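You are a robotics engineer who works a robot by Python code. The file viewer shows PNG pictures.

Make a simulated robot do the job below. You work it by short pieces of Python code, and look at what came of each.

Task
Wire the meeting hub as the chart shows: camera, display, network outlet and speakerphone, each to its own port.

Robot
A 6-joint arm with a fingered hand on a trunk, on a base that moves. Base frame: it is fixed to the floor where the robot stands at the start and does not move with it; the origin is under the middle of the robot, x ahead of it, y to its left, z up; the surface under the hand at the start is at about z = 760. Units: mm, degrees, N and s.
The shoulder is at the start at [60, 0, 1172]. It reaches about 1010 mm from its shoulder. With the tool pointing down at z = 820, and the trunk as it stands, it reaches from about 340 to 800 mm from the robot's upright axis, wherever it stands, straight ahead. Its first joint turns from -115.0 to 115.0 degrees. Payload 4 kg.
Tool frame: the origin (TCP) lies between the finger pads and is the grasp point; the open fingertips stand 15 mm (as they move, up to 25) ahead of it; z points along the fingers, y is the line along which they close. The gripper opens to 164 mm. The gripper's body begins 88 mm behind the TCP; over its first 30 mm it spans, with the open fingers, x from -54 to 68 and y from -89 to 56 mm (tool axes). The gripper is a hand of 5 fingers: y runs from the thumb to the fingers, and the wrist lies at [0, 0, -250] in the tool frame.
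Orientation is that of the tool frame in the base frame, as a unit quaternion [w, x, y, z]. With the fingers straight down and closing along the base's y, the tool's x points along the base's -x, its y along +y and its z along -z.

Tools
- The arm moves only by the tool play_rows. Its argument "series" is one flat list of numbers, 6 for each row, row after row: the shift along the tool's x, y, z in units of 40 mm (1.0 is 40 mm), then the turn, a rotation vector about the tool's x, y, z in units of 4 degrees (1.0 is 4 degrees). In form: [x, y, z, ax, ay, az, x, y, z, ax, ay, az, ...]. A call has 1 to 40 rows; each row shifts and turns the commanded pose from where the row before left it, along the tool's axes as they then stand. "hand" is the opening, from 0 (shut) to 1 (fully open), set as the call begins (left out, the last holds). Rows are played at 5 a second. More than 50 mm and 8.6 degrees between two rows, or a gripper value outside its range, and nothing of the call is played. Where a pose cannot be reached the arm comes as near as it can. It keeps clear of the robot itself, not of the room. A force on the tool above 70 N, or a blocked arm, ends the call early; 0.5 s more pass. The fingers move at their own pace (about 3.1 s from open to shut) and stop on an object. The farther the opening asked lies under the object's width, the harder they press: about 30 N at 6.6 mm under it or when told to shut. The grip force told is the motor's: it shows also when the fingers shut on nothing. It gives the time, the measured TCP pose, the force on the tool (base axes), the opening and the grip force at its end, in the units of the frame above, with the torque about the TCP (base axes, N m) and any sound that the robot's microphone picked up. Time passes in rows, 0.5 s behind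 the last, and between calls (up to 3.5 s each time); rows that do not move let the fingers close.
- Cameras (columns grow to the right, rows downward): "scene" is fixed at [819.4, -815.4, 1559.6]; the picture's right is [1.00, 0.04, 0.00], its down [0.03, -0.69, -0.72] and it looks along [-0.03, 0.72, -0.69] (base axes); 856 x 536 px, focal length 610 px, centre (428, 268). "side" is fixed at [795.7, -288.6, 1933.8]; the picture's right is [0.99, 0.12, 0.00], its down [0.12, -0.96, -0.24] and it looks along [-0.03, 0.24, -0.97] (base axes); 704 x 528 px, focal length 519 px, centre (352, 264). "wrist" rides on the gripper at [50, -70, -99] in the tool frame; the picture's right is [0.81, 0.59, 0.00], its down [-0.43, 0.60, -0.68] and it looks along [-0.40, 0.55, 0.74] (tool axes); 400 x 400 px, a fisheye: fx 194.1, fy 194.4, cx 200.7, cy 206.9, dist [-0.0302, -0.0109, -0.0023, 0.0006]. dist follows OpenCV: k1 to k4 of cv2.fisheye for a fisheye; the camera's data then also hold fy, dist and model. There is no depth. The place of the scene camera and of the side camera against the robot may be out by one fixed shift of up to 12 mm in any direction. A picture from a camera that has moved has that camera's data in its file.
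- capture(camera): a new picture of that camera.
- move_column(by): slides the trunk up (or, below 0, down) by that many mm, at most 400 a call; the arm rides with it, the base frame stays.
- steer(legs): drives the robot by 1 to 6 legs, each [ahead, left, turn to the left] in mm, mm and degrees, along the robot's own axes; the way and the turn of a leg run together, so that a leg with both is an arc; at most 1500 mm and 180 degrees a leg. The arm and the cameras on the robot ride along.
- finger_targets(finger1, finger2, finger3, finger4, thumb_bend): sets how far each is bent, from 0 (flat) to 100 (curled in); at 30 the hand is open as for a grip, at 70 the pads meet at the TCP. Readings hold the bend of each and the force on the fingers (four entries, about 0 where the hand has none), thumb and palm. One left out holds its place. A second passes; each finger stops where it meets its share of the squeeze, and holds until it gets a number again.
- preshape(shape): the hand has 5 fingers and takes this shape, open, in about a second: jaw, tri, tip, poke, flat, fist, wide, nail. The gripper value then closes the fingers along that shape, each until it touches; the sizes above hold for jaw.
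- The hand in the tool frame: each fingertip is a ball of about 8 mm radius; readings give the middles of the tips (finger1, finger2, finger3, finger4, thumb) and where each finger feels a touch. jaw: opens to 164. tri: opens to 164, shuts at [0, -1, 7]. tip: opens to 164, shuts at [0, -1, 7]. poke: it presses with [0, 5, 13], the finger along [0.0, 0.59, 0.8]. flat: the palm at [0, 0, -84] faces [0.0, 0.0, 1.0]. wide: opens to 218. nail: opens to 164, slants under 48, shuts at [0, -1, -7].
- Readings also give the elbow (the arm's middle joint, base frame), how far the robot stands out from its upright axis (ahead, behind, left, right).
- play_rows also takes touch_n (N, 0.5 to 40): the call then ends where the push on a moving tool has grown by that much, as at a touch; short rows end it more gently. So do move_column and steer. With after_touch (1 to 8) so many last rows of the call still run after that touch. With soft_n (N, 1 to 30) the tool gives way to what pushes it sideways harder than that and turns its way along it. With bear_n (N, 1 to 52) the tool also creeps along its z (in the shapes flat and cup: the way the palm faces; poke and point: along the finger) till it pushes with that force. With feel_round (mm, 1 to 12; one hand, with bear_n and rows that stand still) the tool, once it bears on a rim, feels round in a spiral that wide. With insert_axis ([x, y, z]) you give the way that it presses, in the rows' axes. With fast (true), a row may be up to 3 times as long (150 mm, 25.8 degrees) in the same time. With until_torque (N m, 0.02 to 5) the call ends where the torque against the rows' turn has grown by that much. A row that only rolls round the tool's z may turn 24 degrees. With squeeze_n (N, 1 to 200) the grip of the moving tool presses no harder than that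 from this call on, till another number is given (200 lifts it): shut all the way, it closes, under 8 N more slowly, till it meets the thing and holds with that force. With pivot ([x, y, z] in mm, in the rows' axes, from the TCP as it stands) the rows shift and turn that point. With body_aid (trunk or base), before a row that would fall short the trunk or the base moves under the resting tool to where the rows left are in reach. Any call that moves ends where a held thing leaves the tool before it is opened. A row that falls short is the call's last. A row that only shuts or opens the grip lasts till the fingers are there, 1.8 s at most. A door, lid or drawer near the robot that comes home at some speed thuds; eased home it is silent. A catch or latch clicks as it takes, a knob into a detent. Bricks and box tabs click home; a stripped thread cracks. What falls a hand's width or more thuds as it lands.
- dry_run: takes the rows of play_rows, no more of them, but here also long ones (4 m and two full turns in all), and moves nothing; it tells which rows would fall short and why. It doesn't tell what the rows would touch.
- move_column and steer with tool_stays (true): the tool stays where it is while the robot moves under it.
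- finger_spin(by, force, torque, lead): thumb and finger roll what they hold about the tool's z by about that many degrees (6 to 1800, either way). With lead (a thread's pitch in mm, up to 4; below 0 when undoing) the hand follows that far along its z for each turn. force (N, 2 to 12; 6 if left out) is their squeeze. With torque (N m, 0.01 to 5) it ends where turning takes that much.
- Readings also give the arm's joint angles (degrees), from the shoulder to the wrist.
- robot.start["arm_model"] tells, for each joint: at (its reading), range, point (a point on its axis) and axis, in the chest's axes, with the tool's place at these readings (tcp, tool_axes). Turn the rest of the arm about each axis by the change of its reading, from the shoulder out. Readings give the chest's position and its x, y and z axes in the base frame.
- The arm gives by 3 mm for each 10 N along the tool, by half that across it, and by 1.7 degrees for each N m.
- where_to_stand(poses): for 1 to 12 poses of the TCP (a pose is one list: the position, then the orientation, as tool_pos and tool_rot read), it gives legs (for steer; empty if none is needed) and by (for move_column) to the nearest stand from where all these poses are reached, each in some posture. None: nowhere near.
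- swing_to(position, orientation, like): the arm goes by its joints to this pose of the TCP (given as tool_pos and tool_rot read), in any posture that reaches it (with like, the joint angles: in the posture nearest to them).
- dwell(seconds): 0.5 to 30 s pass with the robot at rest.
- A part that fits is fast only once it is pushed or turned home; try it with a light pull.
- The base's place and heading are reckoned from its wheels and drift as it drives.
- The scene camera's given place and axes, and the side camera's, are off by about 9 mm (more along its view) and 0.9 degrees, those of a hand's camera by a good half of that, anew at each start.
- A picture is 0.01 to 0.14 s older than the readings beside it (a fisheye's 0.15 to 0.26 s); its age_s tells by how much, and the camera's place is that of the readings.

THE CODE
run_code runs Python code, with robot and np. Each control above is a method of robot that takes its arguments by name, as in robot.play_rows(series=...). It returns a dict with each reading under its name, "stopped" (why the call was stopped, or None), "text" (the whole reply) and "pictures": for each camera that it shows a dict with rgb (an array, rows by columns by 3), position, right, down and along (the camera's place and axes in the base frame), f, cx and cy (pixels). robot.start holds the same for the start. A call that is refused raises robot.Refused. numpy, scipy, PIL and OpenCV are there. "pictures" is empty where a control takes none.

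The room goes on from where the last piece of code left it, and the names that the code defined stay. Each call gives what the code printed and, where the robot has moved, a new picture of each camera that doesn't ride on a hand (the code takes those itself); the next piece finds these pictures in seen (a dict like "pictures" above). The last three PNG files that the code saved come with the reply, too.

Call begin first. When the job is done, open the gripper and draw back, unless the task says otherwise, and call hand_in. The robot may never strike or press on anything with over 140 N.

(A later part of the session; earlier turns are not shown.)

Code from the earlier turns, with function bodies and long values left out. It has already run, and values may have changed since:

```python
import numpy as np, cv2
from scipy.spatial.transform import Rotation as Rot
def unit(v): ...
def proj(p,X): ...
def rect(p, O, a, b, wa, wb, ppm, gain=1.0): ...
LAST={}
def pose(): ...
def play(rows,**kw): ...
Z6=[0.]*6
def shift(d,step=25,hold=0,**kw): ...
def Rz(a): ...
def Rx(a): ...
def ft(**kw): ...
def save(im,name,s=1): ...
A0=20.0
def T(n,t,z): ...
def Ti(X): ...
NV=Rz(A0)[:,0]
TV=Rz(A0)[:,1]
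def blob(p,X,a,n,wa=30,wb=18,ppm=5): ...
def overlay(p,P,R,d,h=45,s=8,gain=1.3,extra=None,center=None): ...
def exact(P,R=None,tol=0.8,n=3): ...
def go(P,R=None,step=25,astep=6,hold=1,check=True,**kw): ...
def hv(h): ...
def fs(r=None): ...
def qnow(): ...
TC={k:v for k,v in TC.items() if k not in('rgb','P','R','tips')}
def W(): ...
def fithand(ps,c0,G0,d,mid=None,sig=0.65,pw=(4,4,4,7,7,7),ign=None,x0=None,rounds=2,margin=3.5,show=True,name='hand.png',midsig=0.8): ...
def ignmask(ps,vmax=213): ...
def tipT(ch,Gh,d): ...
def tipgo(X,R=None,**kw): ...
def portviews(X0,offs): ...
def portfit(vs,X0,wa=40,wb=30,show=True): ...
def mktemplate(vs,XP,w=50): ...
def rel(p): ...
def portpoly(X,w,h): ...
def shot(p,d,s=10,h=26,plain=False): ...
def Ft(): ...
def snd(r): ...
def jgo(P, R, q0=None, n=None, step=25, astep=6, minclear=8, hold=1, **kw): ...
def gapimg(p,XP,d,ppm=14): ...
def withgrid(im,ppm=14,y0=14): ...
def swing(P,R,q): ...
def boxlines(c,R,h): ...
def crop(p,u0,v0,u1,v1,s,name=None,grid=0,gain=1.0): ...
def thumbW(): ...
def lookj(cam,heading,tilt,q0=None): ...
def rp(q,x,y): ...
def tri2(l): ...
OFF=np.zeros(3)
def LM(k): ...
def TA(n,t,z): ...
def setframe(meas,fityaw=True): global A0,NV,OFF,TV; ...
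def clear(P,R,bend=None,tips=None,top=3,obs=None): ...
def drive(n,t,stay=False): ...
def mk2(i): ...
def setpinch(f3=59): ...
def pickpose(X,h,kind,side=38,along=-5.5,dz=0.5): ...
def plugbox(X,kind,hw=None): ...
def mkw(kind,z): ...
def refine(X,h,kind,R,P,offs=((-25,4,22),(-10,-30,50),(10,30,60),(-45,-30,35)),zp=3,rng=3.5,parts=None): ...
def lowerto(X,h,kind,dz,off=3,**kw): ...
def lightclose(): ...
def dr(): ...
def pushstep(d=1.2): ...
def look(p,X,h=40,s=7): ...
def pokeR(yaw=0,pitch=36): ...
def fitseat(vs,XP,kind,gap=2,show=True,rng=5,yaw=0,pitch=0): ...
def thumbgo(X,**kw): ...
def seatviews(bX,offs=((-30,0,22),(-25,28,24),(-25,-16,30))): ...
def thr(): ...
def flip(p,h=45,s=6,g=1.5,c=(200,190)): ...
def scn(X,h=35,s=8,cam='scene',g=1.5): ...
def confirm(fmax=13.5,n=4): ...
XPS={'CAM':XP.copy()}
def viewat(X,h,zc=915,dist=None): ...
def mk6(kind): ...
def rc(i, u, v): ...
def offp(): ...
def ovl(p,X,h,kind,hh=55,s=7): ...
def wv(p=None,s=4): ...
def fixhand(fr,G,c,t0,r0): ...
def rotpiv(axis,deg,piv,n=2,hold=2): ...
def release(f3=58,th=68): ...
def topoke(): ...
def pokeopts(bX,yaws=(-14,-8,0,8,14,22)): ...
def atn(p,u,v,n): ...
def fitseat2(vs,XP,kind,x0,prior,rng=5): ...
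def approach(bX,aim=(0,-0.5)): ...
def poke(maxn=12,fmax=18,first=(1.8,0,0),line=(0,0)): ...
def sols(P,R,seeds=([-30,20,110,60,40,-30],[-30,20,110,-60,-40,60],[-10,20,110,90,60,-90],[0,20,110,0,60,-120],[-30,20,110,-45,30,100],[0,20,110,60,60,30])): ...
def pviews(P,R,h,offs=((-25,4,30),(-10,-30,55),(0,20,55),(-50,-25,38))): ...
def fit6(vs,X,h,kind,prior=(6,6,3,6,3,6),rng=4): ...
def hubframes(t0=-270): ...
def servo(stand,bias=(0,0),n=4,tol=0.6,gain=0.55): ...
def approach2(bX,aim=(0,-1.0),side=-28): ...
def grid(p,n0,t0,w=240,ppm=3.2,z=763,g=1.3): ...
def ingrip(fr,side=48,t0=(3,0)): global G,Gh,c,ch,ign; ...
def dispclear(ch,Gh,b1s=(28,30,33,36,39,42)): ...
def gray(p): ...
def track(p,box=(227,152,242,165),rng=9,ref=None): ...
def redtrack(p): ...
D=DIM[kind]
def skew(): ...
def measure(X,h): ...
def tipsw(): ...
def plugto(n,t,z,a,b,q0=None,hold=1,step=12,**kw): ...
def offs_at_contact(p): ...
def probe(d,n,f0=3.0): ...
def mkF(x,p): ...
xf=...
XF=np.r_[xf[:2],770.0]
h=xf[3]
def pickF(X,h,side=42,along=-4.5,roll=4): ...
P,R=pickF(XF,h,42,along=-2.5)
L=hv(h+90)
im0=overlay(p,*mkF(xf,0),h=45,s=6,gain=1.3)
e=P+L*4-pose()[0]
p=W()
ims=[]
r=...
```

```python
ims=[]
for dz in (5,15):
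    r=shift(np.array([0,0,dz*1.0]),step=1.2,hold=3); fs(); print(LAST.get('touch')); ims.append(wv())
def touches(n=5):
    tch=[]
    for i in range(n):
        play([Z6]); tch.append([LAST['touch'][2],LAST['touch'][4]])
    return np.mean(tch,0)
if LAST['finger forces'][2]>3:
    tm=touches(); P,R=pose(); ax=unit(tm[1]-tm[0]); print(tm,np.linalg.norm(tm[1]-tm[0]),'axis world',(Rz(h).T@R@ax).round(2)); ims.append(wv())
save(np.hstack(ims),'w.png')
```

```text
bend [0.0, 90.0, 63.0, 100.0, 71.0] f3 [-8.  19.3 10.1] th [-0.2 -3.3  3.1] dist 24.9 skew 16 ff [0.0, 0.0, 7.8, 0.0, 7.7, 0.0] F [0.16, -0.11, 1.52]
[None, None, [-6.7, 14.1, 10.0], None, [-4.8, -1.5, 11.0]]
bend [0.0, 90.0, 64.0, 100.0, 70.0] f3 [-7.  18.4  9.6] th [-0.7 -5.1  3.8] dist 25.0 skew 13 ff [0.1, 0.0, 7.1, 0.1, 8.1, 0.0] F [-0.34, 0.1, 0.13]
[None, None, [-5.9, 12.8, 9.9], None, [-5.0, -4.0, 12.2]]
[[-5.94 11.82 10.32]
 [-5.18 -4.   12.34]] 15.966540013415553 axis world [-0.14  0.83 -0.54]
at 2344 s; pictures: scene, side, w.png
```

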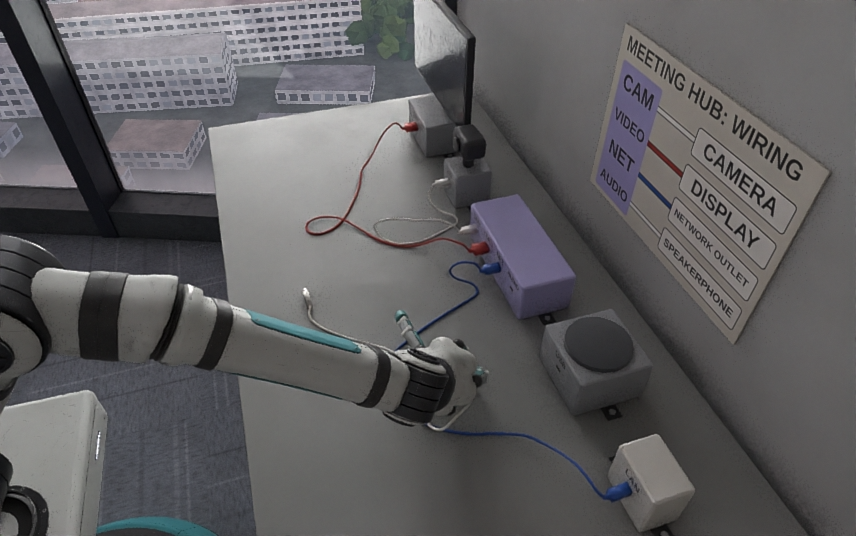

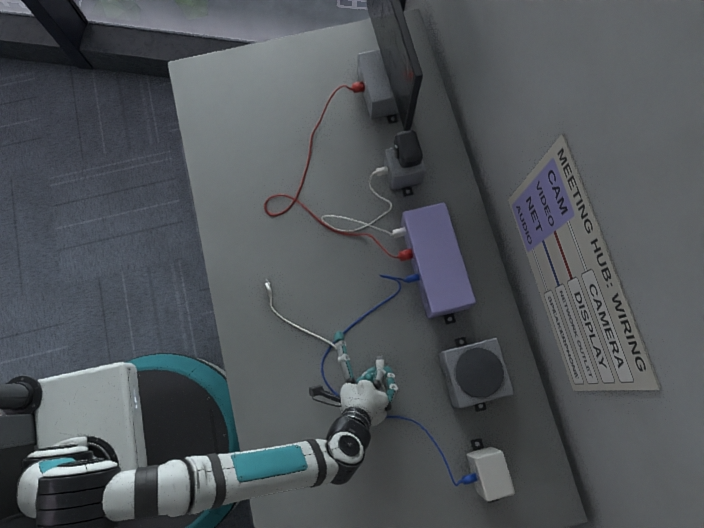

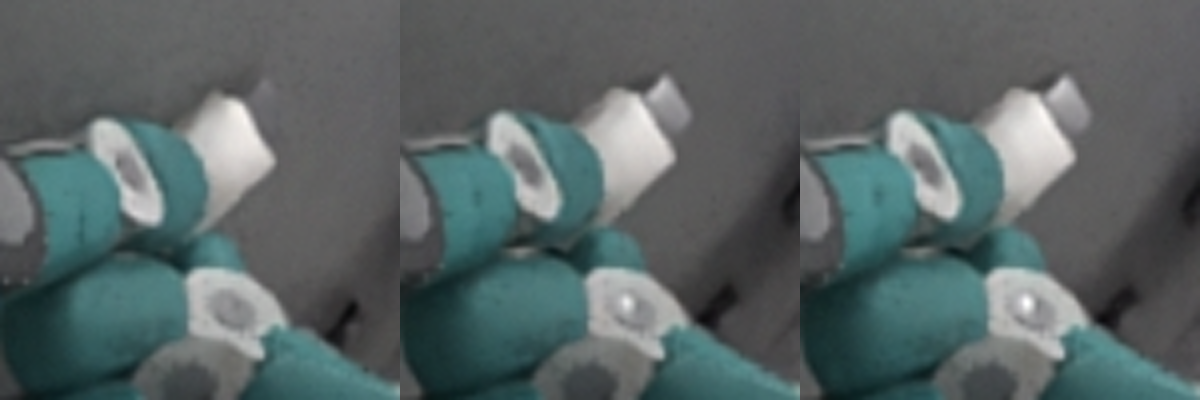

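```python
P,R=pose(); grp=[W()]
def frame_from(ax,xg):
    x=unit(xg-ax*(xg@ax)); return np.c_[x,ax,np.cross(x,ax)]
Gn=frame_from(ax,R.T@hv(h+10)); cn=tm.mean(0)+Gn[:,0]*7-Gn[:,2]*1
ch,Gh=cn,Gn
def plugto(n,t,z,a,b,q0=None,hold=1,step=12,**kw):
    Rr=Rz(a)@Rx(b)@Gh.T; Pp=TA(n,t,z)-Rr@ch
    r=jgo(Pp,Rr,q0=q0,hold=hold,step=step,astep=4,**kw); print((n,t,z),qnow().round(),Ft().round(1),LAST['finger forces'],'skew %.0f'%skew()); assert LAST['finger forces'][2]>3; return r
for pt in ((725,-520,805,90,-20),(730,-530,810,70,-8),(740,-545,815,45,0),(760,-560,820,A0,0)):
    Rr=Rz(pt[3])@Rx(pt[4])@Gh.T; print(pt,sols(TA(*pt[:3])-Rr@ch,Rr),clear(TA(*pt[:3])-Rr@ch,Rr,top=1))
plugto(725,-520,805,90,-20,hold=4,step=6); grp.append(W())
ign=ignmask(grp)
ch,Gh,xh=fithand(grp,cn,Gn,D,mid=tm.mean(0),ign=ign,pw=(4,2,4,8,8,8),midsig=5); print(Gn.T@(ch-cn),np.degrees(Rot.from_matrix(Gn.T@Gh).as_rotvec()),[(Gh.T@(tm[i]-ch)).round(1) for i in (0,1)])
```

```text
(725, -520, 805, 90, -20) [([7.0, 28.0, 90.0, 44.0, 52.0, -25.0], 29), ([7.0, 28.0, 90.0, -136.0, -52.0, 155.0], 17)] [('table', 'f3tip', 41.4)]
(730, -530, 810, 70, -8) [([7.0, 27.0, 90.0, 42.0, 51.0, 1.0], 30), ([7.0, 27.0, 90.0, -138.0, -51.0, -179.0], -7)] [('table', 'f3tip', 43.5)]
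(740, -545, 815, 45, 0) [([6.0, 24.0, 94.0, 40.0, 40.0, 27.0], 41), ([6.0, 24.0, 94.0, -140.0, -40.0, -153.0], 19)] [('table', 'f3tip', 46.5)]
(760, -560, 820, 20.754976766599054, 0) [([1.0, 22.0, 96.0, 20.0, 27.0, 67.0], 40)] [('table', 'f3tip', 51.5)]
(725, -520, 805) [  7.  28.  90.  44.  52. -25.] [ 0.1  0.  -0.3] [0.0, 0.1, 7.2, 0.0, 7.8, 0.1] skew 12
x [ 2.94 -0.78 -1.35  6.36 -0.22  1.08] sd [0.27 0.31 0.59 0.73 0.52 0.33] cost 250.9 838
[ 2.94 -0.78 -1.35] [ 6.36 -0.22  1.08] [array([-10.1,  -6.7,   3.2]), array([-9.8,  9.2,  1.4])]
at 2348 s; pictures: scene, side, hand.png
```

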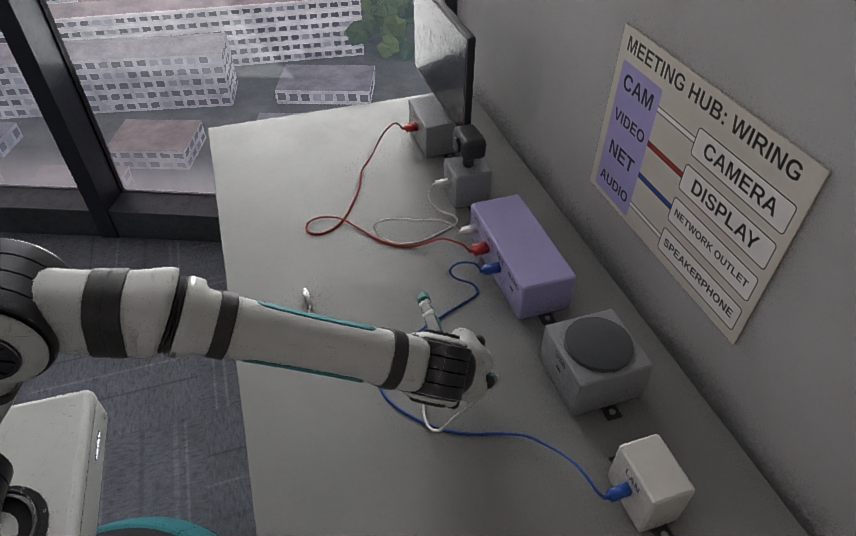

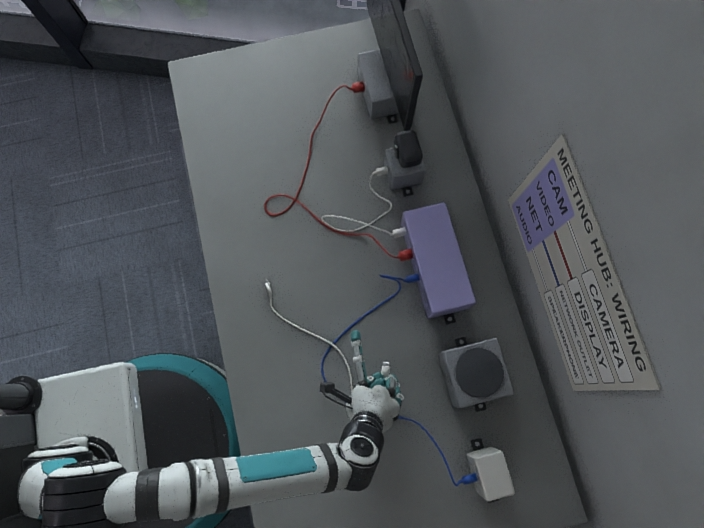

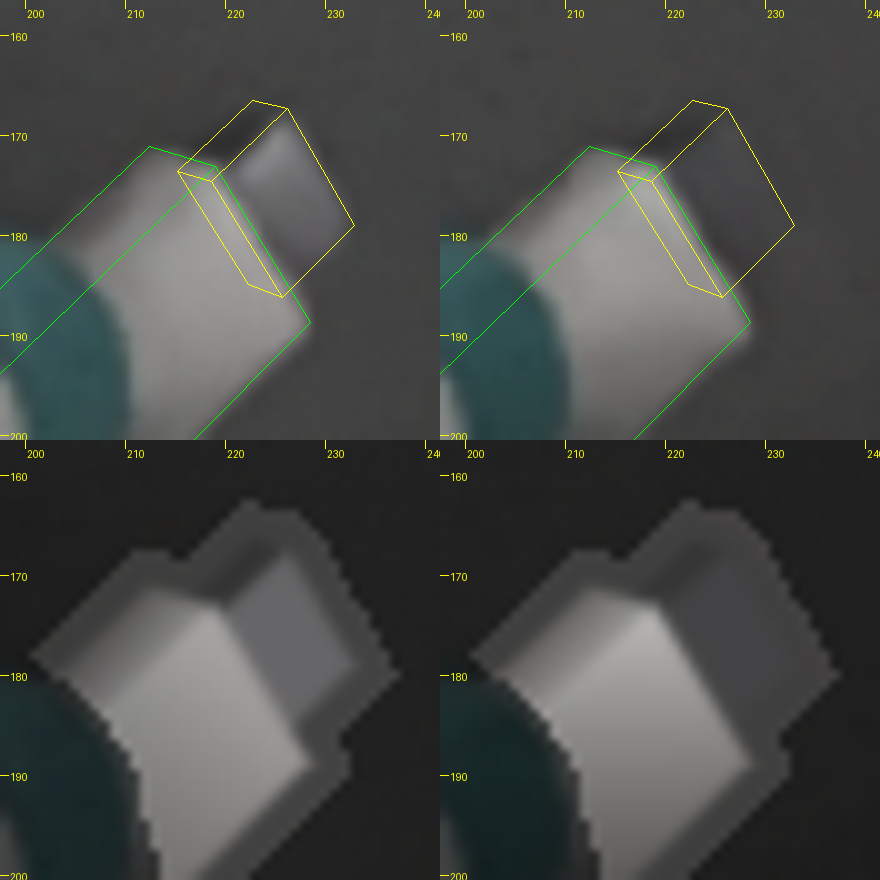

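```python
for pt in ((730,-530,810,70,-8),(740,-545,815,45,0),(760,-560,820,A0,0)):
    plugto(*pt,hold=4,step=8); grp.append(W())
tm=touches(6); ign=ignmask(grp); res=[]
for frs in (grp[0:3],grp[2:5],grp):
    c1,G1,xh=fithand(frs,ch,Gh,D,mid=tm.mean(0),ign=ign,pw=(4,2,4,8,8,8),midsig=5,name='hand%d.png'%len(res)); res.append((c1,G1)); print((Gh.T@(c1-ch)).round(1),np.degrees(Rot.from_matrix(Gh.T@G1).as_rotvec()).round(1),[(G1.T@(tm[i]-c1)).round(1) for i in (0,1)])
```

```text
(730, -530, 810) [ 6. 23. 96. 41. 43. -2.] [ 0.2 -0.  -0. ] [0.0, 0.1, 7.3, 0.0, 7.8, 0.0] skew 13
(740, -545, 815) [ 4. 21. 98. 34. 34. 31.] [ 0.   0.  -0.1] [0.0, 0.1, 7.4, 0.0, 7.7, 0.0] skew 13
(760, -560, 820) [-2. 21. 97.  4. 25. 80.] [ 0.2 -0.  -0.1] [0.0, 0.0, 7.3, 0.0, 7.5, 0.0] skew 13
x [ 0.23 -0.28 -0.54  0.12 -1.24  0.56] sd [0.26 0.38 0.56 0.76 0.56 0.36] cost 291.0 848
[ 0.2 -0.3 -0.5] [ 0.1 -1.2  0.6] [array([-10.6,  -6.8,   4.2]), array([-9.1,  9.2,  1.5])]
x [ 3.09 -3.43 -7.26 -1.3  -7.22 -0.25] sd [0.34 0.47 0.73 1.19 1.01 0.58] cost 201.3 819
[ 3.1 -3.4 -7.3] [-1.3 -7.2 -0.3] [array([-12. ,  -4. ,  12.3]), array([-11. ,  12. ,   9.8])]
x [ 0.23 -0.17 -0.52 -0.52 -1.2   0.02] sd [0.26 0.37 0.57 0.78 0.64 0.41] cost 237.8 851
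[ 0.2 -0.2 -0.5] [-0.5 -1.2  0. ] [array([-10.6,  -7. ,   4.1]), array([-9.2,  9. ,  1.6])]
at 2359 s; pictures: scene, side, hand0.png, hand1.png, hand2.png
```

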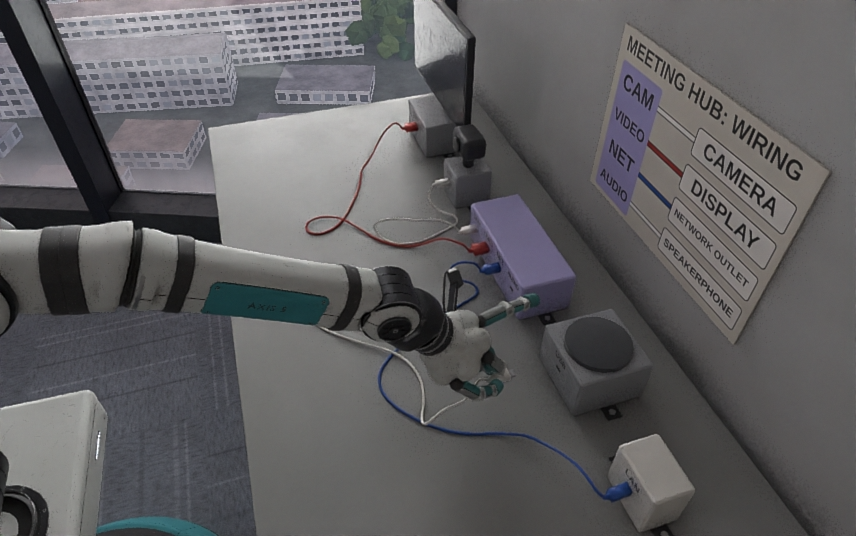

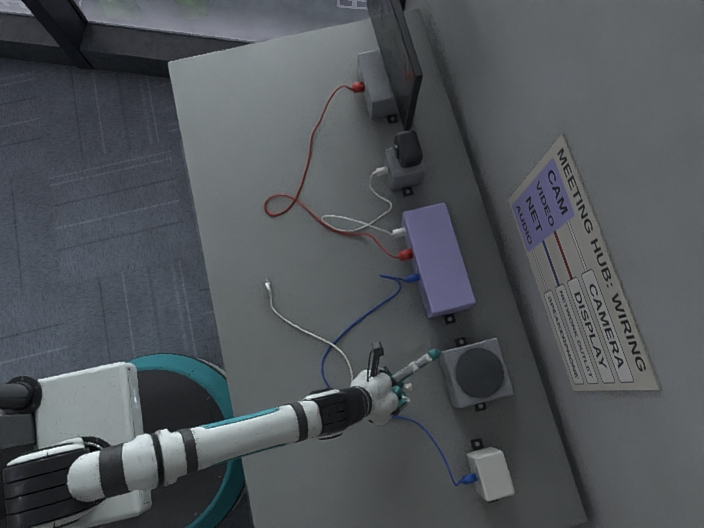

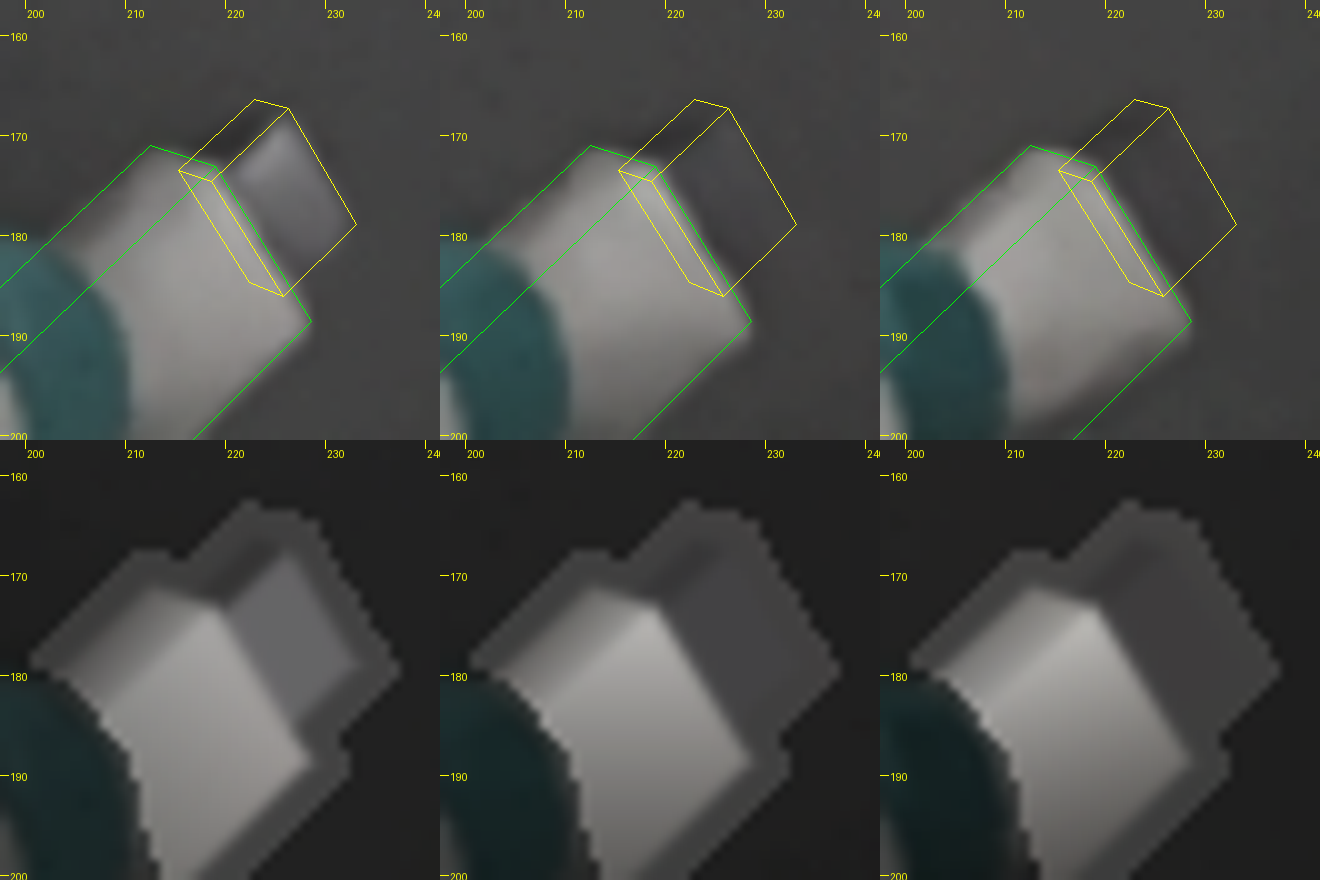

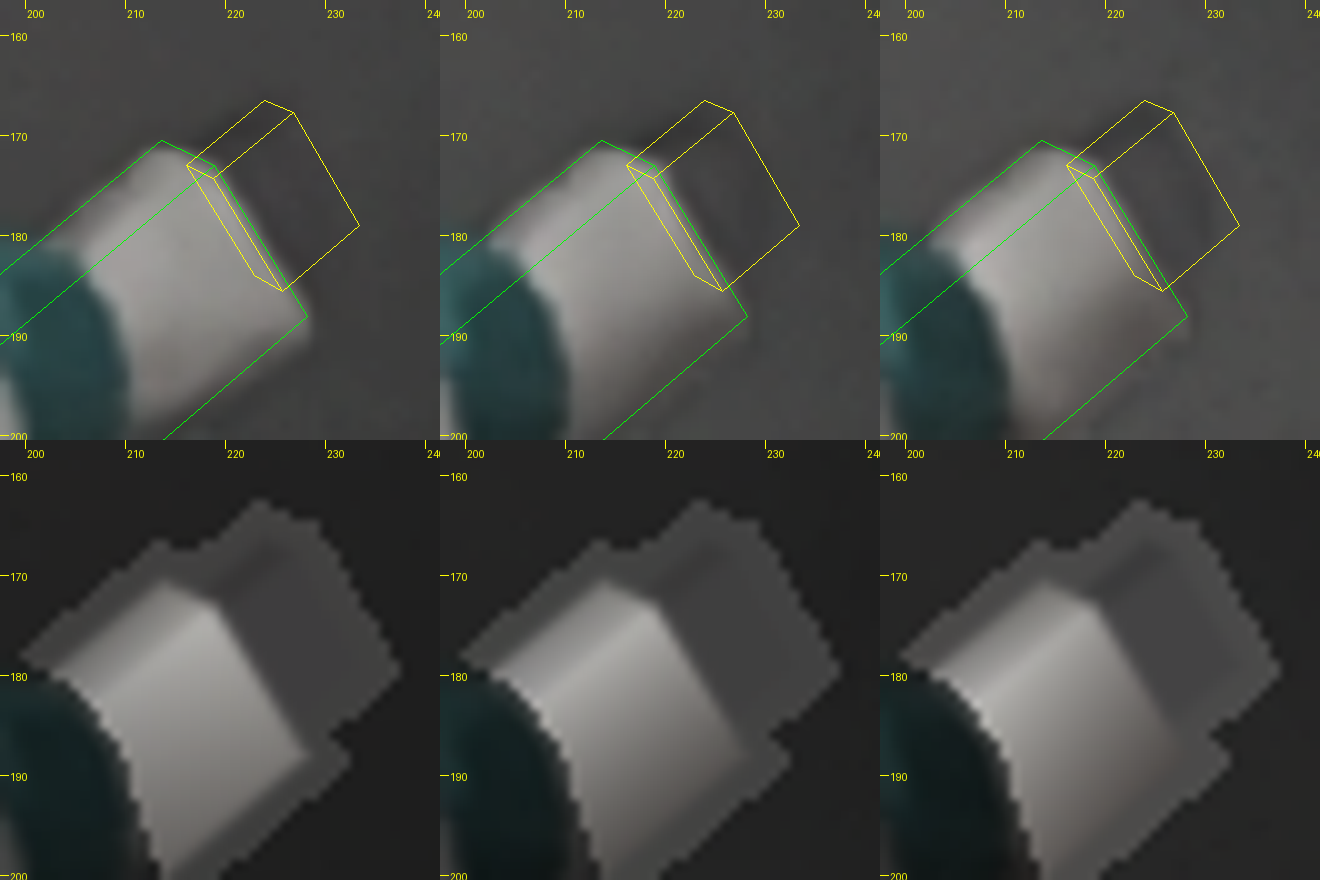

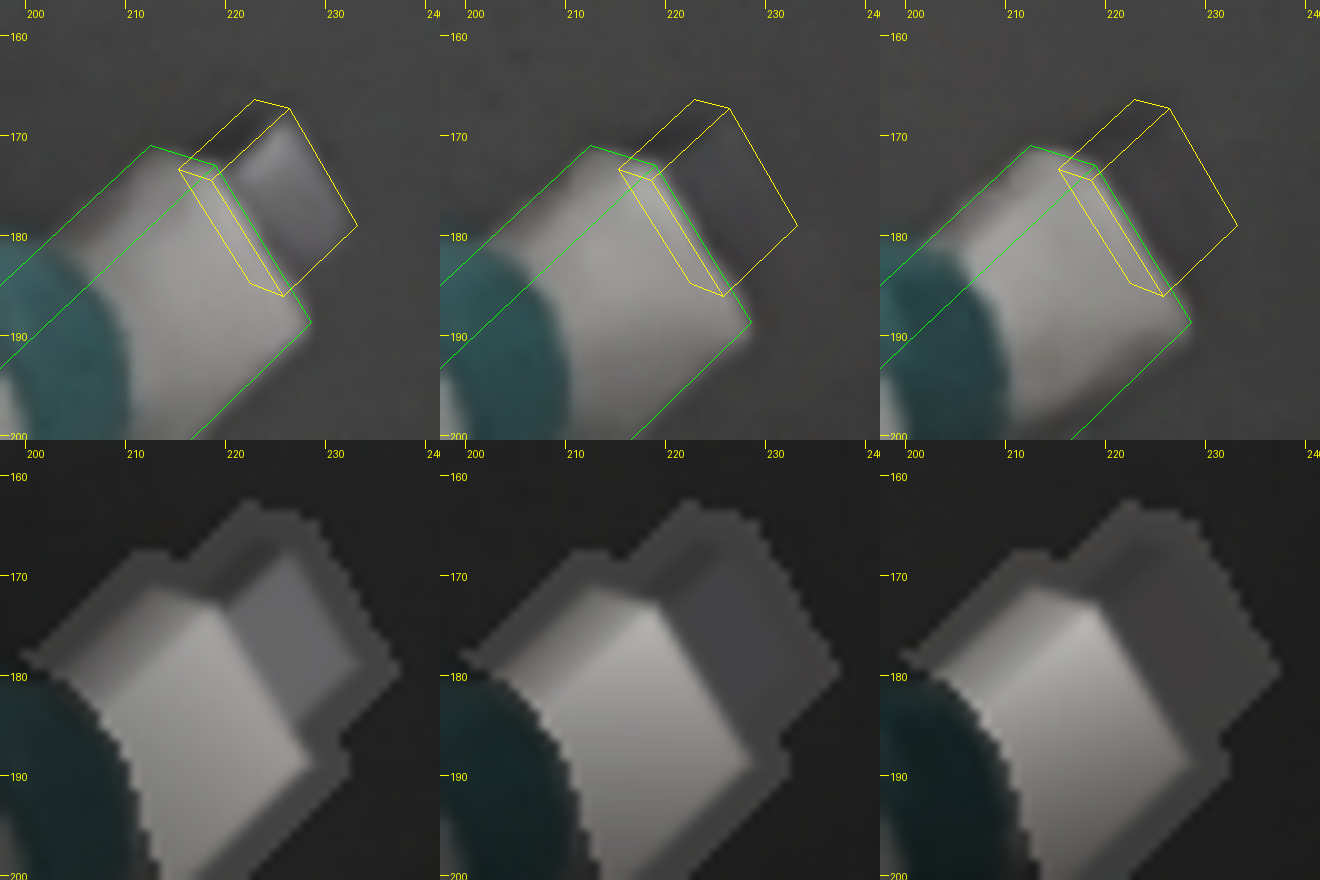

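```python
ch,Gh=res[2]; tp=tipT(ch,Gh,D); Ri=Rz(A0)@Gh.T
P,R=pose(); camp=P+R@TC['position']; dv=unit(P+R@tp-camp); print('view dir',Ti(dv).round(2))
plugto(770,-480,880,A0+10,0,step=10)
g3=[]
for a,b,tgt in ((A0+10,0,(900,-350)),(A0+25,-12,(900,-340))):
    Rr=Rz(a)@Rx(b)@Gh.T; dv=Rr@unit(tp-TC['position']); Xt=TA(*tgt,841)-dv*(45/-dv[2]); Pp=Xt-Rr@tp
    print(Ti(Xt)-OFF,clear(Pp,Rr,top=2)); jgo(Pp,Rr,step=10,astep=4,hold=4); g3+= [W(),W()]
fs(); ign=ignmask(grp+g3); res=[]
for frs in (g3,[grp[0],g3[0],g3[2]]):
    c1,G1,xh=fithand(frs,ch,Gh,D,mid=tm.mean(0),ign=ign,pw=(4,2,4,8,8,8),midsig=5,name='hand%d.png'%len(res)); res.append((c1,G1)); print((Gh.T@(c1-ch)).round(1),np.degrees(Rot.from_matrix(Gh.T@G1).as_rotvec()).round(1),[(G1.T@(tm[i]-c1)).round(1) for i in (0,1)])
```

```text
view dir [ 0.39 -0.5  -0.77]
(770, -480, 880) [-7. 21. 87.  8. 37. 75.] [0.4 0.3 0.5] [0.0, 0.0, 7.3, 0.0, 7.4, 0.0] skew 13
[ 873.89 -325.42  886.  ] [('hub', 'f3tip', 43.1), ('hub', 'f5tip', 50.5)]
[ 858.27 -310.55  886.  ] [('hub', 'f3tip', 48.2), ('hub', 'f5tip', 54.4)]
bend [0.0, 90.0, 64.0, 100.0, 70.0] f3 [-5.5 17.   9.1] th [-0.7 -5.1  3.8] dist 23.2 skew 13 ff [0.0, 0.0, 7.3, 0.0, 7.3, 0.1] F [0.24, -0.15, -0.12]
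x [ 0.71 -0.88 -1.54 -1.88  0.2  -2.48] sd [0.33 0.46 0.75 0.91 0.72 0.44] cost 179.0 832
[ 0.7 -0.9 -1.5] [-1.9  0.2 -2.5] [array([-11. ,  -6.8,   5.4]), array([-10.3,   9.4,   3.4])]
x [ 0.41 -0.63 -0.8  -0.32  1.3  -0.91] sd [0.28 0.41 0.62 0.78 0.55 0.37] cost 251.4 845
[ 0.4 -0.6 -0.8] [-0.3  1.3 -0.9] [array([-11. ,  -6.6,   4.7]), array([-9.8,  9.5,  2.2])]
at 2371 s; pictures: scene, side, hand0.png, hand1.png
```

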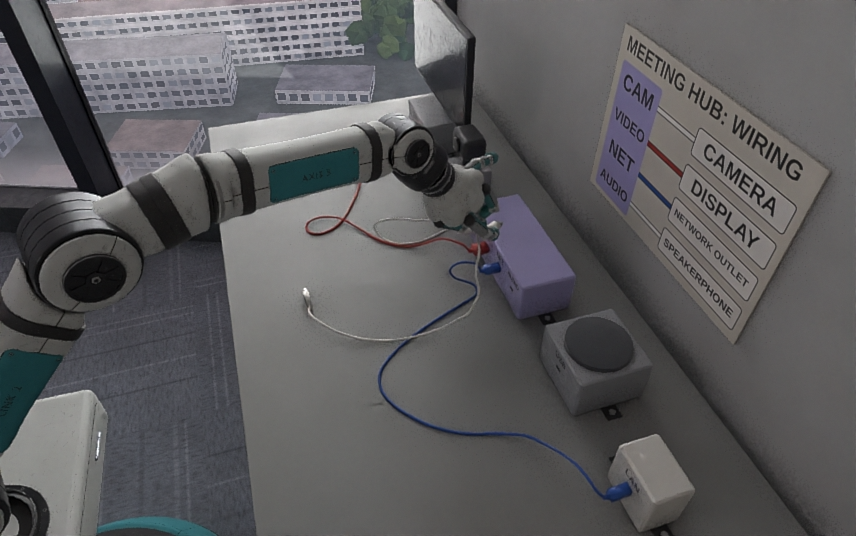

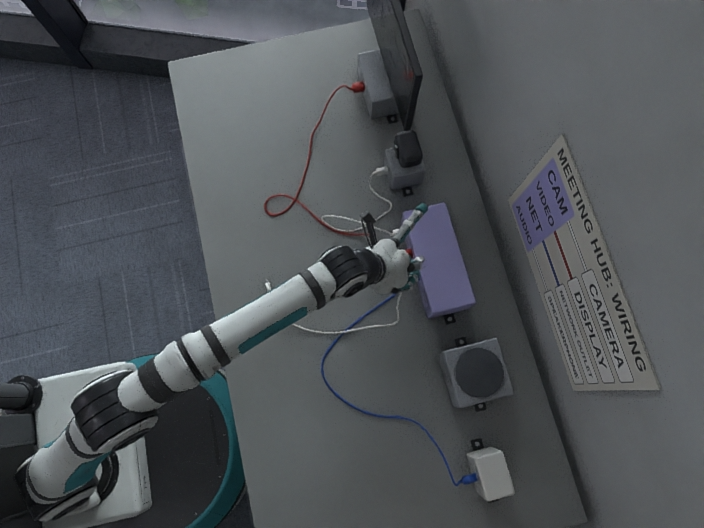

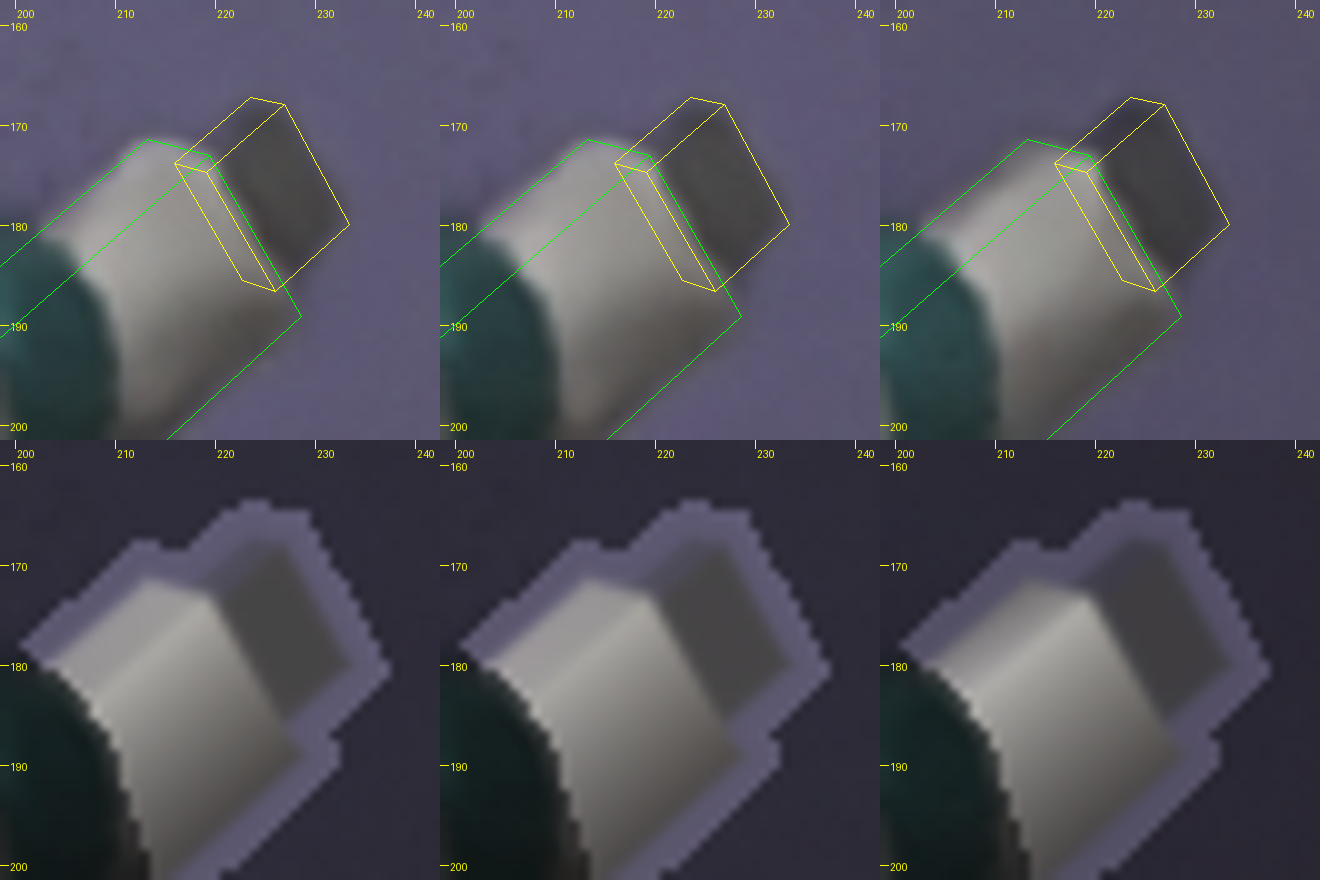

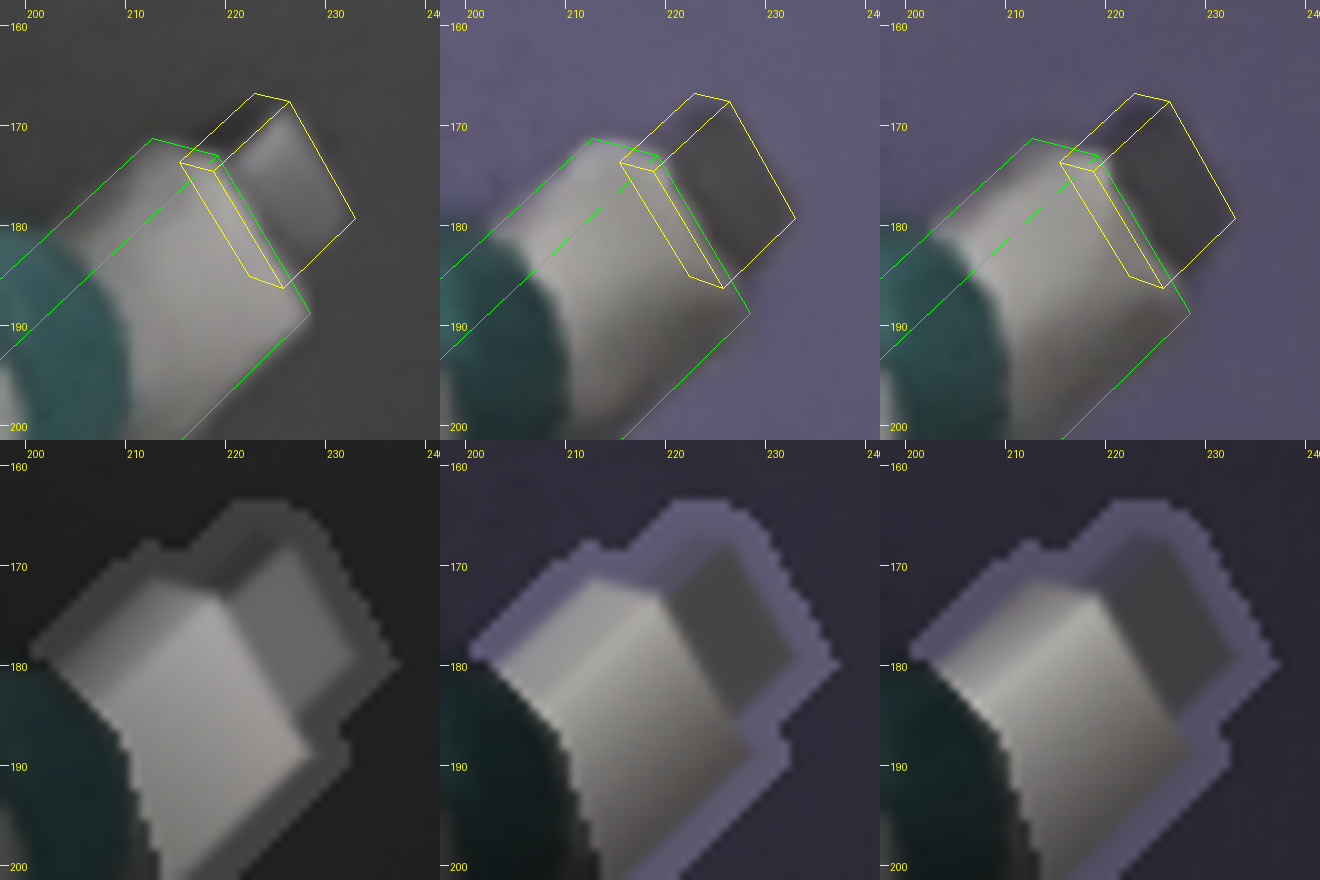

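```python
ch,Gh=res[1]; tm=touches(4); dv=unit(tipT(ch,Gh,D)-TC['position']); my=(Gh.T@(tm.mean(0)-ch))[1]; k=(my-0.2)/(Gh.T@dv)[1]; ch=ch+dv*k; print(k,[(Gh.T@(tm[i]-ch)).round(1) for i in (0,1)])
tp=tipT(ch,Gh,D); Ri=Rz(A0)@Gh.T
plugto(770,-400,890,A0+10,0,step=10); plugto(760,-540,860,A0,0,step=10)
X0=LM('spk'); X0[2]=804
offs=[(-55,5,40),(-55,-30,25),(-68,-5,12),(-45,25,18),(-70,-45,30),(-42,-8,25),(-35,-20,8),(-25,0,4)]
print([clear(X0+T(*o)-Ri@tp,Ri,top=1) for o in offs],clear(X0+T(8,0,0)-Ri@tp,Ri,top=5))
assert all(clear(X0+T(*o)-Ri@tp,Ri,top=1)[0][2]>10 for o in offs)
vs=portviews(X0,offs); fs()
XP=portfit(vs,X0,30,20); print(Ti(XP)-OFF)
save(np.hstack([rect(p,XP+[0,0,8],-TV,[0,0,-1],56,56,4,2.0) for p in vs]),'port2.png')
```

```text
-3.358636818684239 [array([-9.7, -7.9,  2.3]), array([-8.9,  8.3,  0.1])]
(770, -400, 890) [-14.  22.  85.   2.  36.  86.] [ 0.1 -0.1 -0.5] [0.1, 0.0, 7.3, 0.1, 7.3, 0.0] skew 13
(760, -540, 860) [-3. 19. 94.  4. 30. 82.] [ 0.8 -0.3 -1.7] [0.1, 0.1, 7.3, 0.0, 7.3, 0.1] skew 13
[[('spk', 'f1tip', 74.6)], [('spk', 'f1tip', 59.7)], [('table', 'f3tip', 50.1)], [('spk', 'f1tip', 53.1)], [('table', 'f3tip', 68.1)], [('spk', 'f1tip', 58.9)], [('spk', 'f1tip', 41.9)], [('spk', 'f1tip', 37.9)]] [('spk', 'f3tip', 15.6), ('spk', 'f5tip', 17.4), ('spk', 'f2prox', 24.1), ('spk', 'f2mid', 24.1), ('spk', 'f2tip', 29.9)]
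bend [0.0, 90.0, 64.0, 100.0, 70.0] f3 [-5.5 17.   9.1] th [-0.7 -5.1  3.8] dist 23.2 skew 13 ff [0.0, 0.0, 7.2, 0.0, 7.2, 0.1] F [-0.2, -0.08, -0.31]
port [ 853.23 -555.81  805.04] 8 [[-0.6, -1.0], [0.3, 0.5], [-1.0, -0.8], [-0.0, 0.2], [0.4, -0.3], [-0.3, 0.6], [1.5, 0.1], [0.1, 0.9]]
[ 854.06 -563.57  805.04]
at 2393 s; pictures: scene, side, port2.png
```

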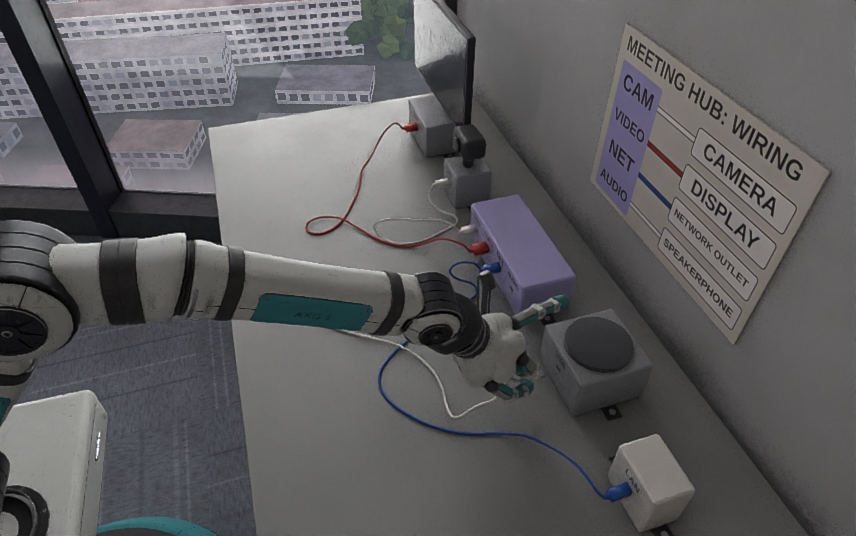

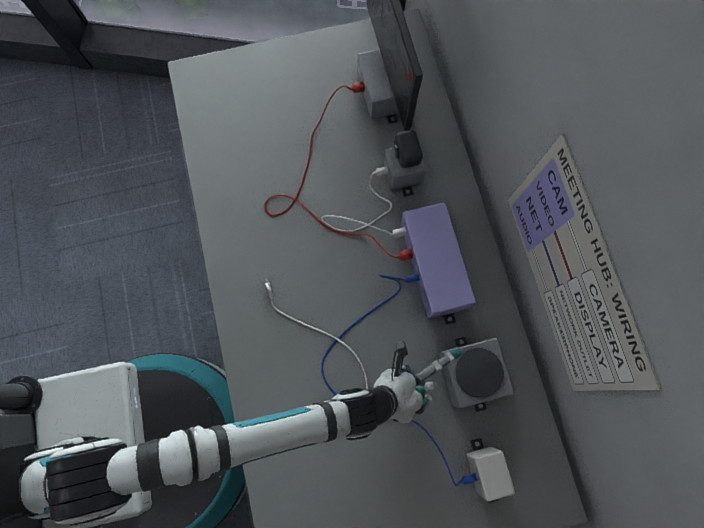

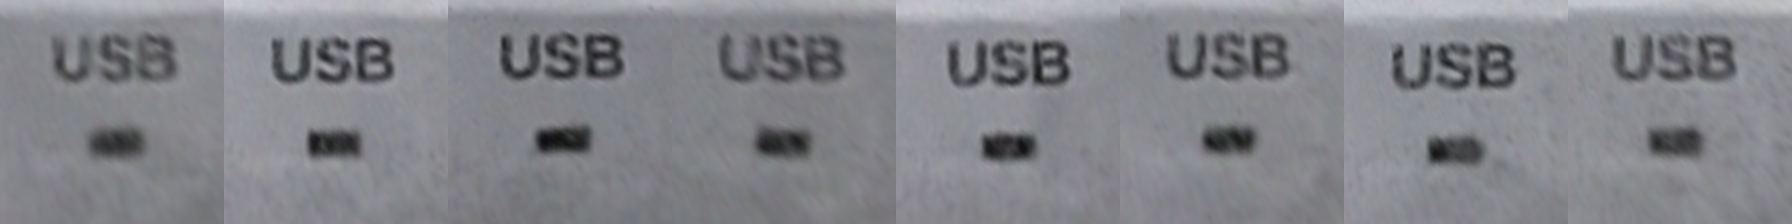

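```python
XPS['spk']=XP.copy(); XP[2]=804.6; TM=mktemplate(vs,XP,36)
tipgo(XP+T(-13,0,0),step=4,hold=3,check=False,touch_n=3); p=W(); print(dr(),rel(p)); im1=shot(p,D)
tipgo(XP+T(-6.5,0,0),step=2,hold=4,check=False,touch_n=2.5); print(dr(),Ft().round(1)); fs()
fr=[W(),W(),W()]; p=fr[0]; print(rel(p)); av=dict(p); av['rgb']=np.mean([q['rgb'] for q in fr],0).astype(np.uint8)
save(np.hstack([im1,shot(av,D),shot(av,D,plain=True)]),'shot.png')
b=blob(av,XP,-TV,NV,26,14); print('slit',proj(av,b),'tip',proj(av,av['P']+av['R']@tp))
JS=np.array([proj(av,b-d)-proj(av,b) for d in (NV,TV,np.array([0,0,1.]))]).T; print(JS)
```

```text
[-11.    0.1  -1.2] (array([-9.6 , -1.26, -2.19]), np.float32(0.9059035))
[-8.  -0.5  0.4] [-0.1 -0.2 -0.2]
bend [0.0, 90.0, 64.0, 100.0, 70.0] f3 [-5.5 17.   9.1] th [-0.7 -5.1  3.8] dist 23.2 skew 13 ff [0.0, 0.0, 7.2, 0.0, 7.3, 0.1] F [-0.06, -0.19, -0.24]
(array([-7.15, -0.99,  0.05]), np.float32(0.9033072))
slit [233.86 166.89] tip [228.03 173.11]
[[-0.83  0.53 -0.81]
 [ 0.79  0.99 -0.19]]
at 2396 s; pictures: scene, side, shot.png
```

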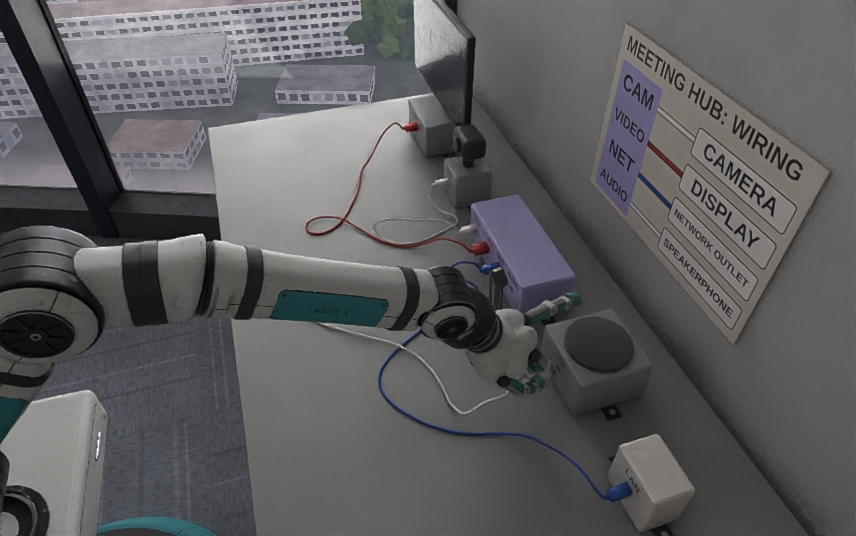

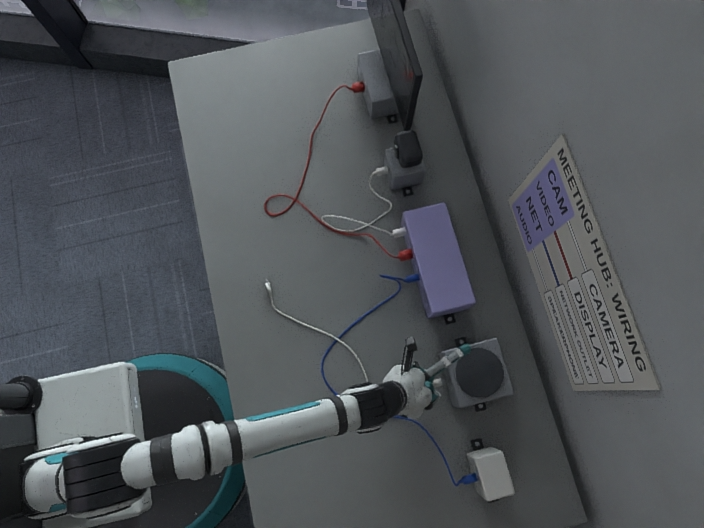

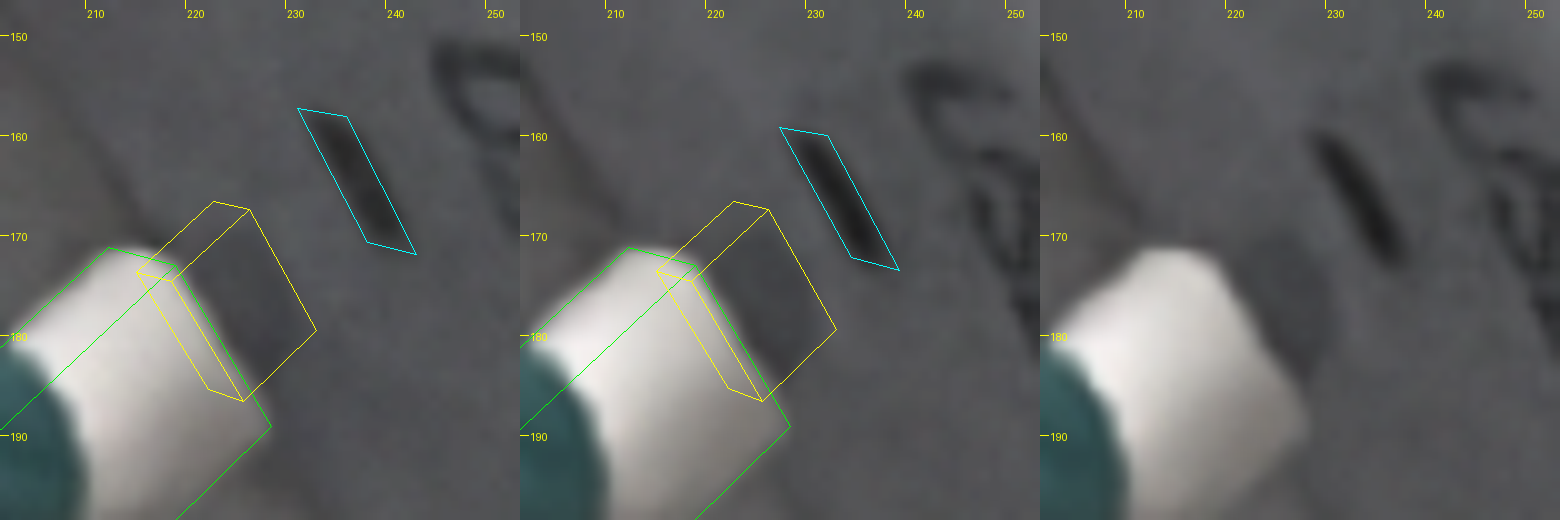

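```python
REF=gray(av); slit0=np.array([233.5,166.5]); tip0=proj(av,av['P']+av['R']@tp); JJ=JS[:,1:]; JN=JS[:,0]
BOX=(238,150,256,176); PB=(207,167,224,182)
def offs_at_contact(p):
    d,s=track(p,BOX,rng=15); e,s2=track(p,PB,rng=4)
    slit=slit0+d+np.array([-0.35,0.1]); tip=tip0+e
    return np.linalg.solve(JJ,tip-slit).round(2),d,s,e,s2
def touch(d=10,n=1.5):
    r=shift(T(d,0,0),step=.5,touch_n=n,hold=3); p=W(); print('touch',bool(r['stopped']),dr(),Ft().round(1),offs_at_contact(p),LAST['fingertips'][2]); return p
r=shift(T(3,0.6,0.3),step=.8,hold=3); p=W(); print(dr(),offs_at_contact(p)); ims=[shot(p,D,plain=True,s=8)]
p=touch(9); ims.append(shot(p,D,plain=True,s=8))
save(np.hstack(ims),'shot.png')
```

```text
[-4.9  0.4  1.1] (array([4.68, 5.25]), array([-3.25,  2.88]), 0.9, array([0.12, 0.  ]), 1.0)
touch True [-1.  -1.4 -0.7] [ 0.1 -0.8  0.3] (array([-0.3 , -0.98]), array([-6.12,  6.75]), 0.77, array([-0.38,  0.12]), 0.99) [-5.5, 17.0, 9.1]
at 2400 s; pictures: scene, side, shot.png
```

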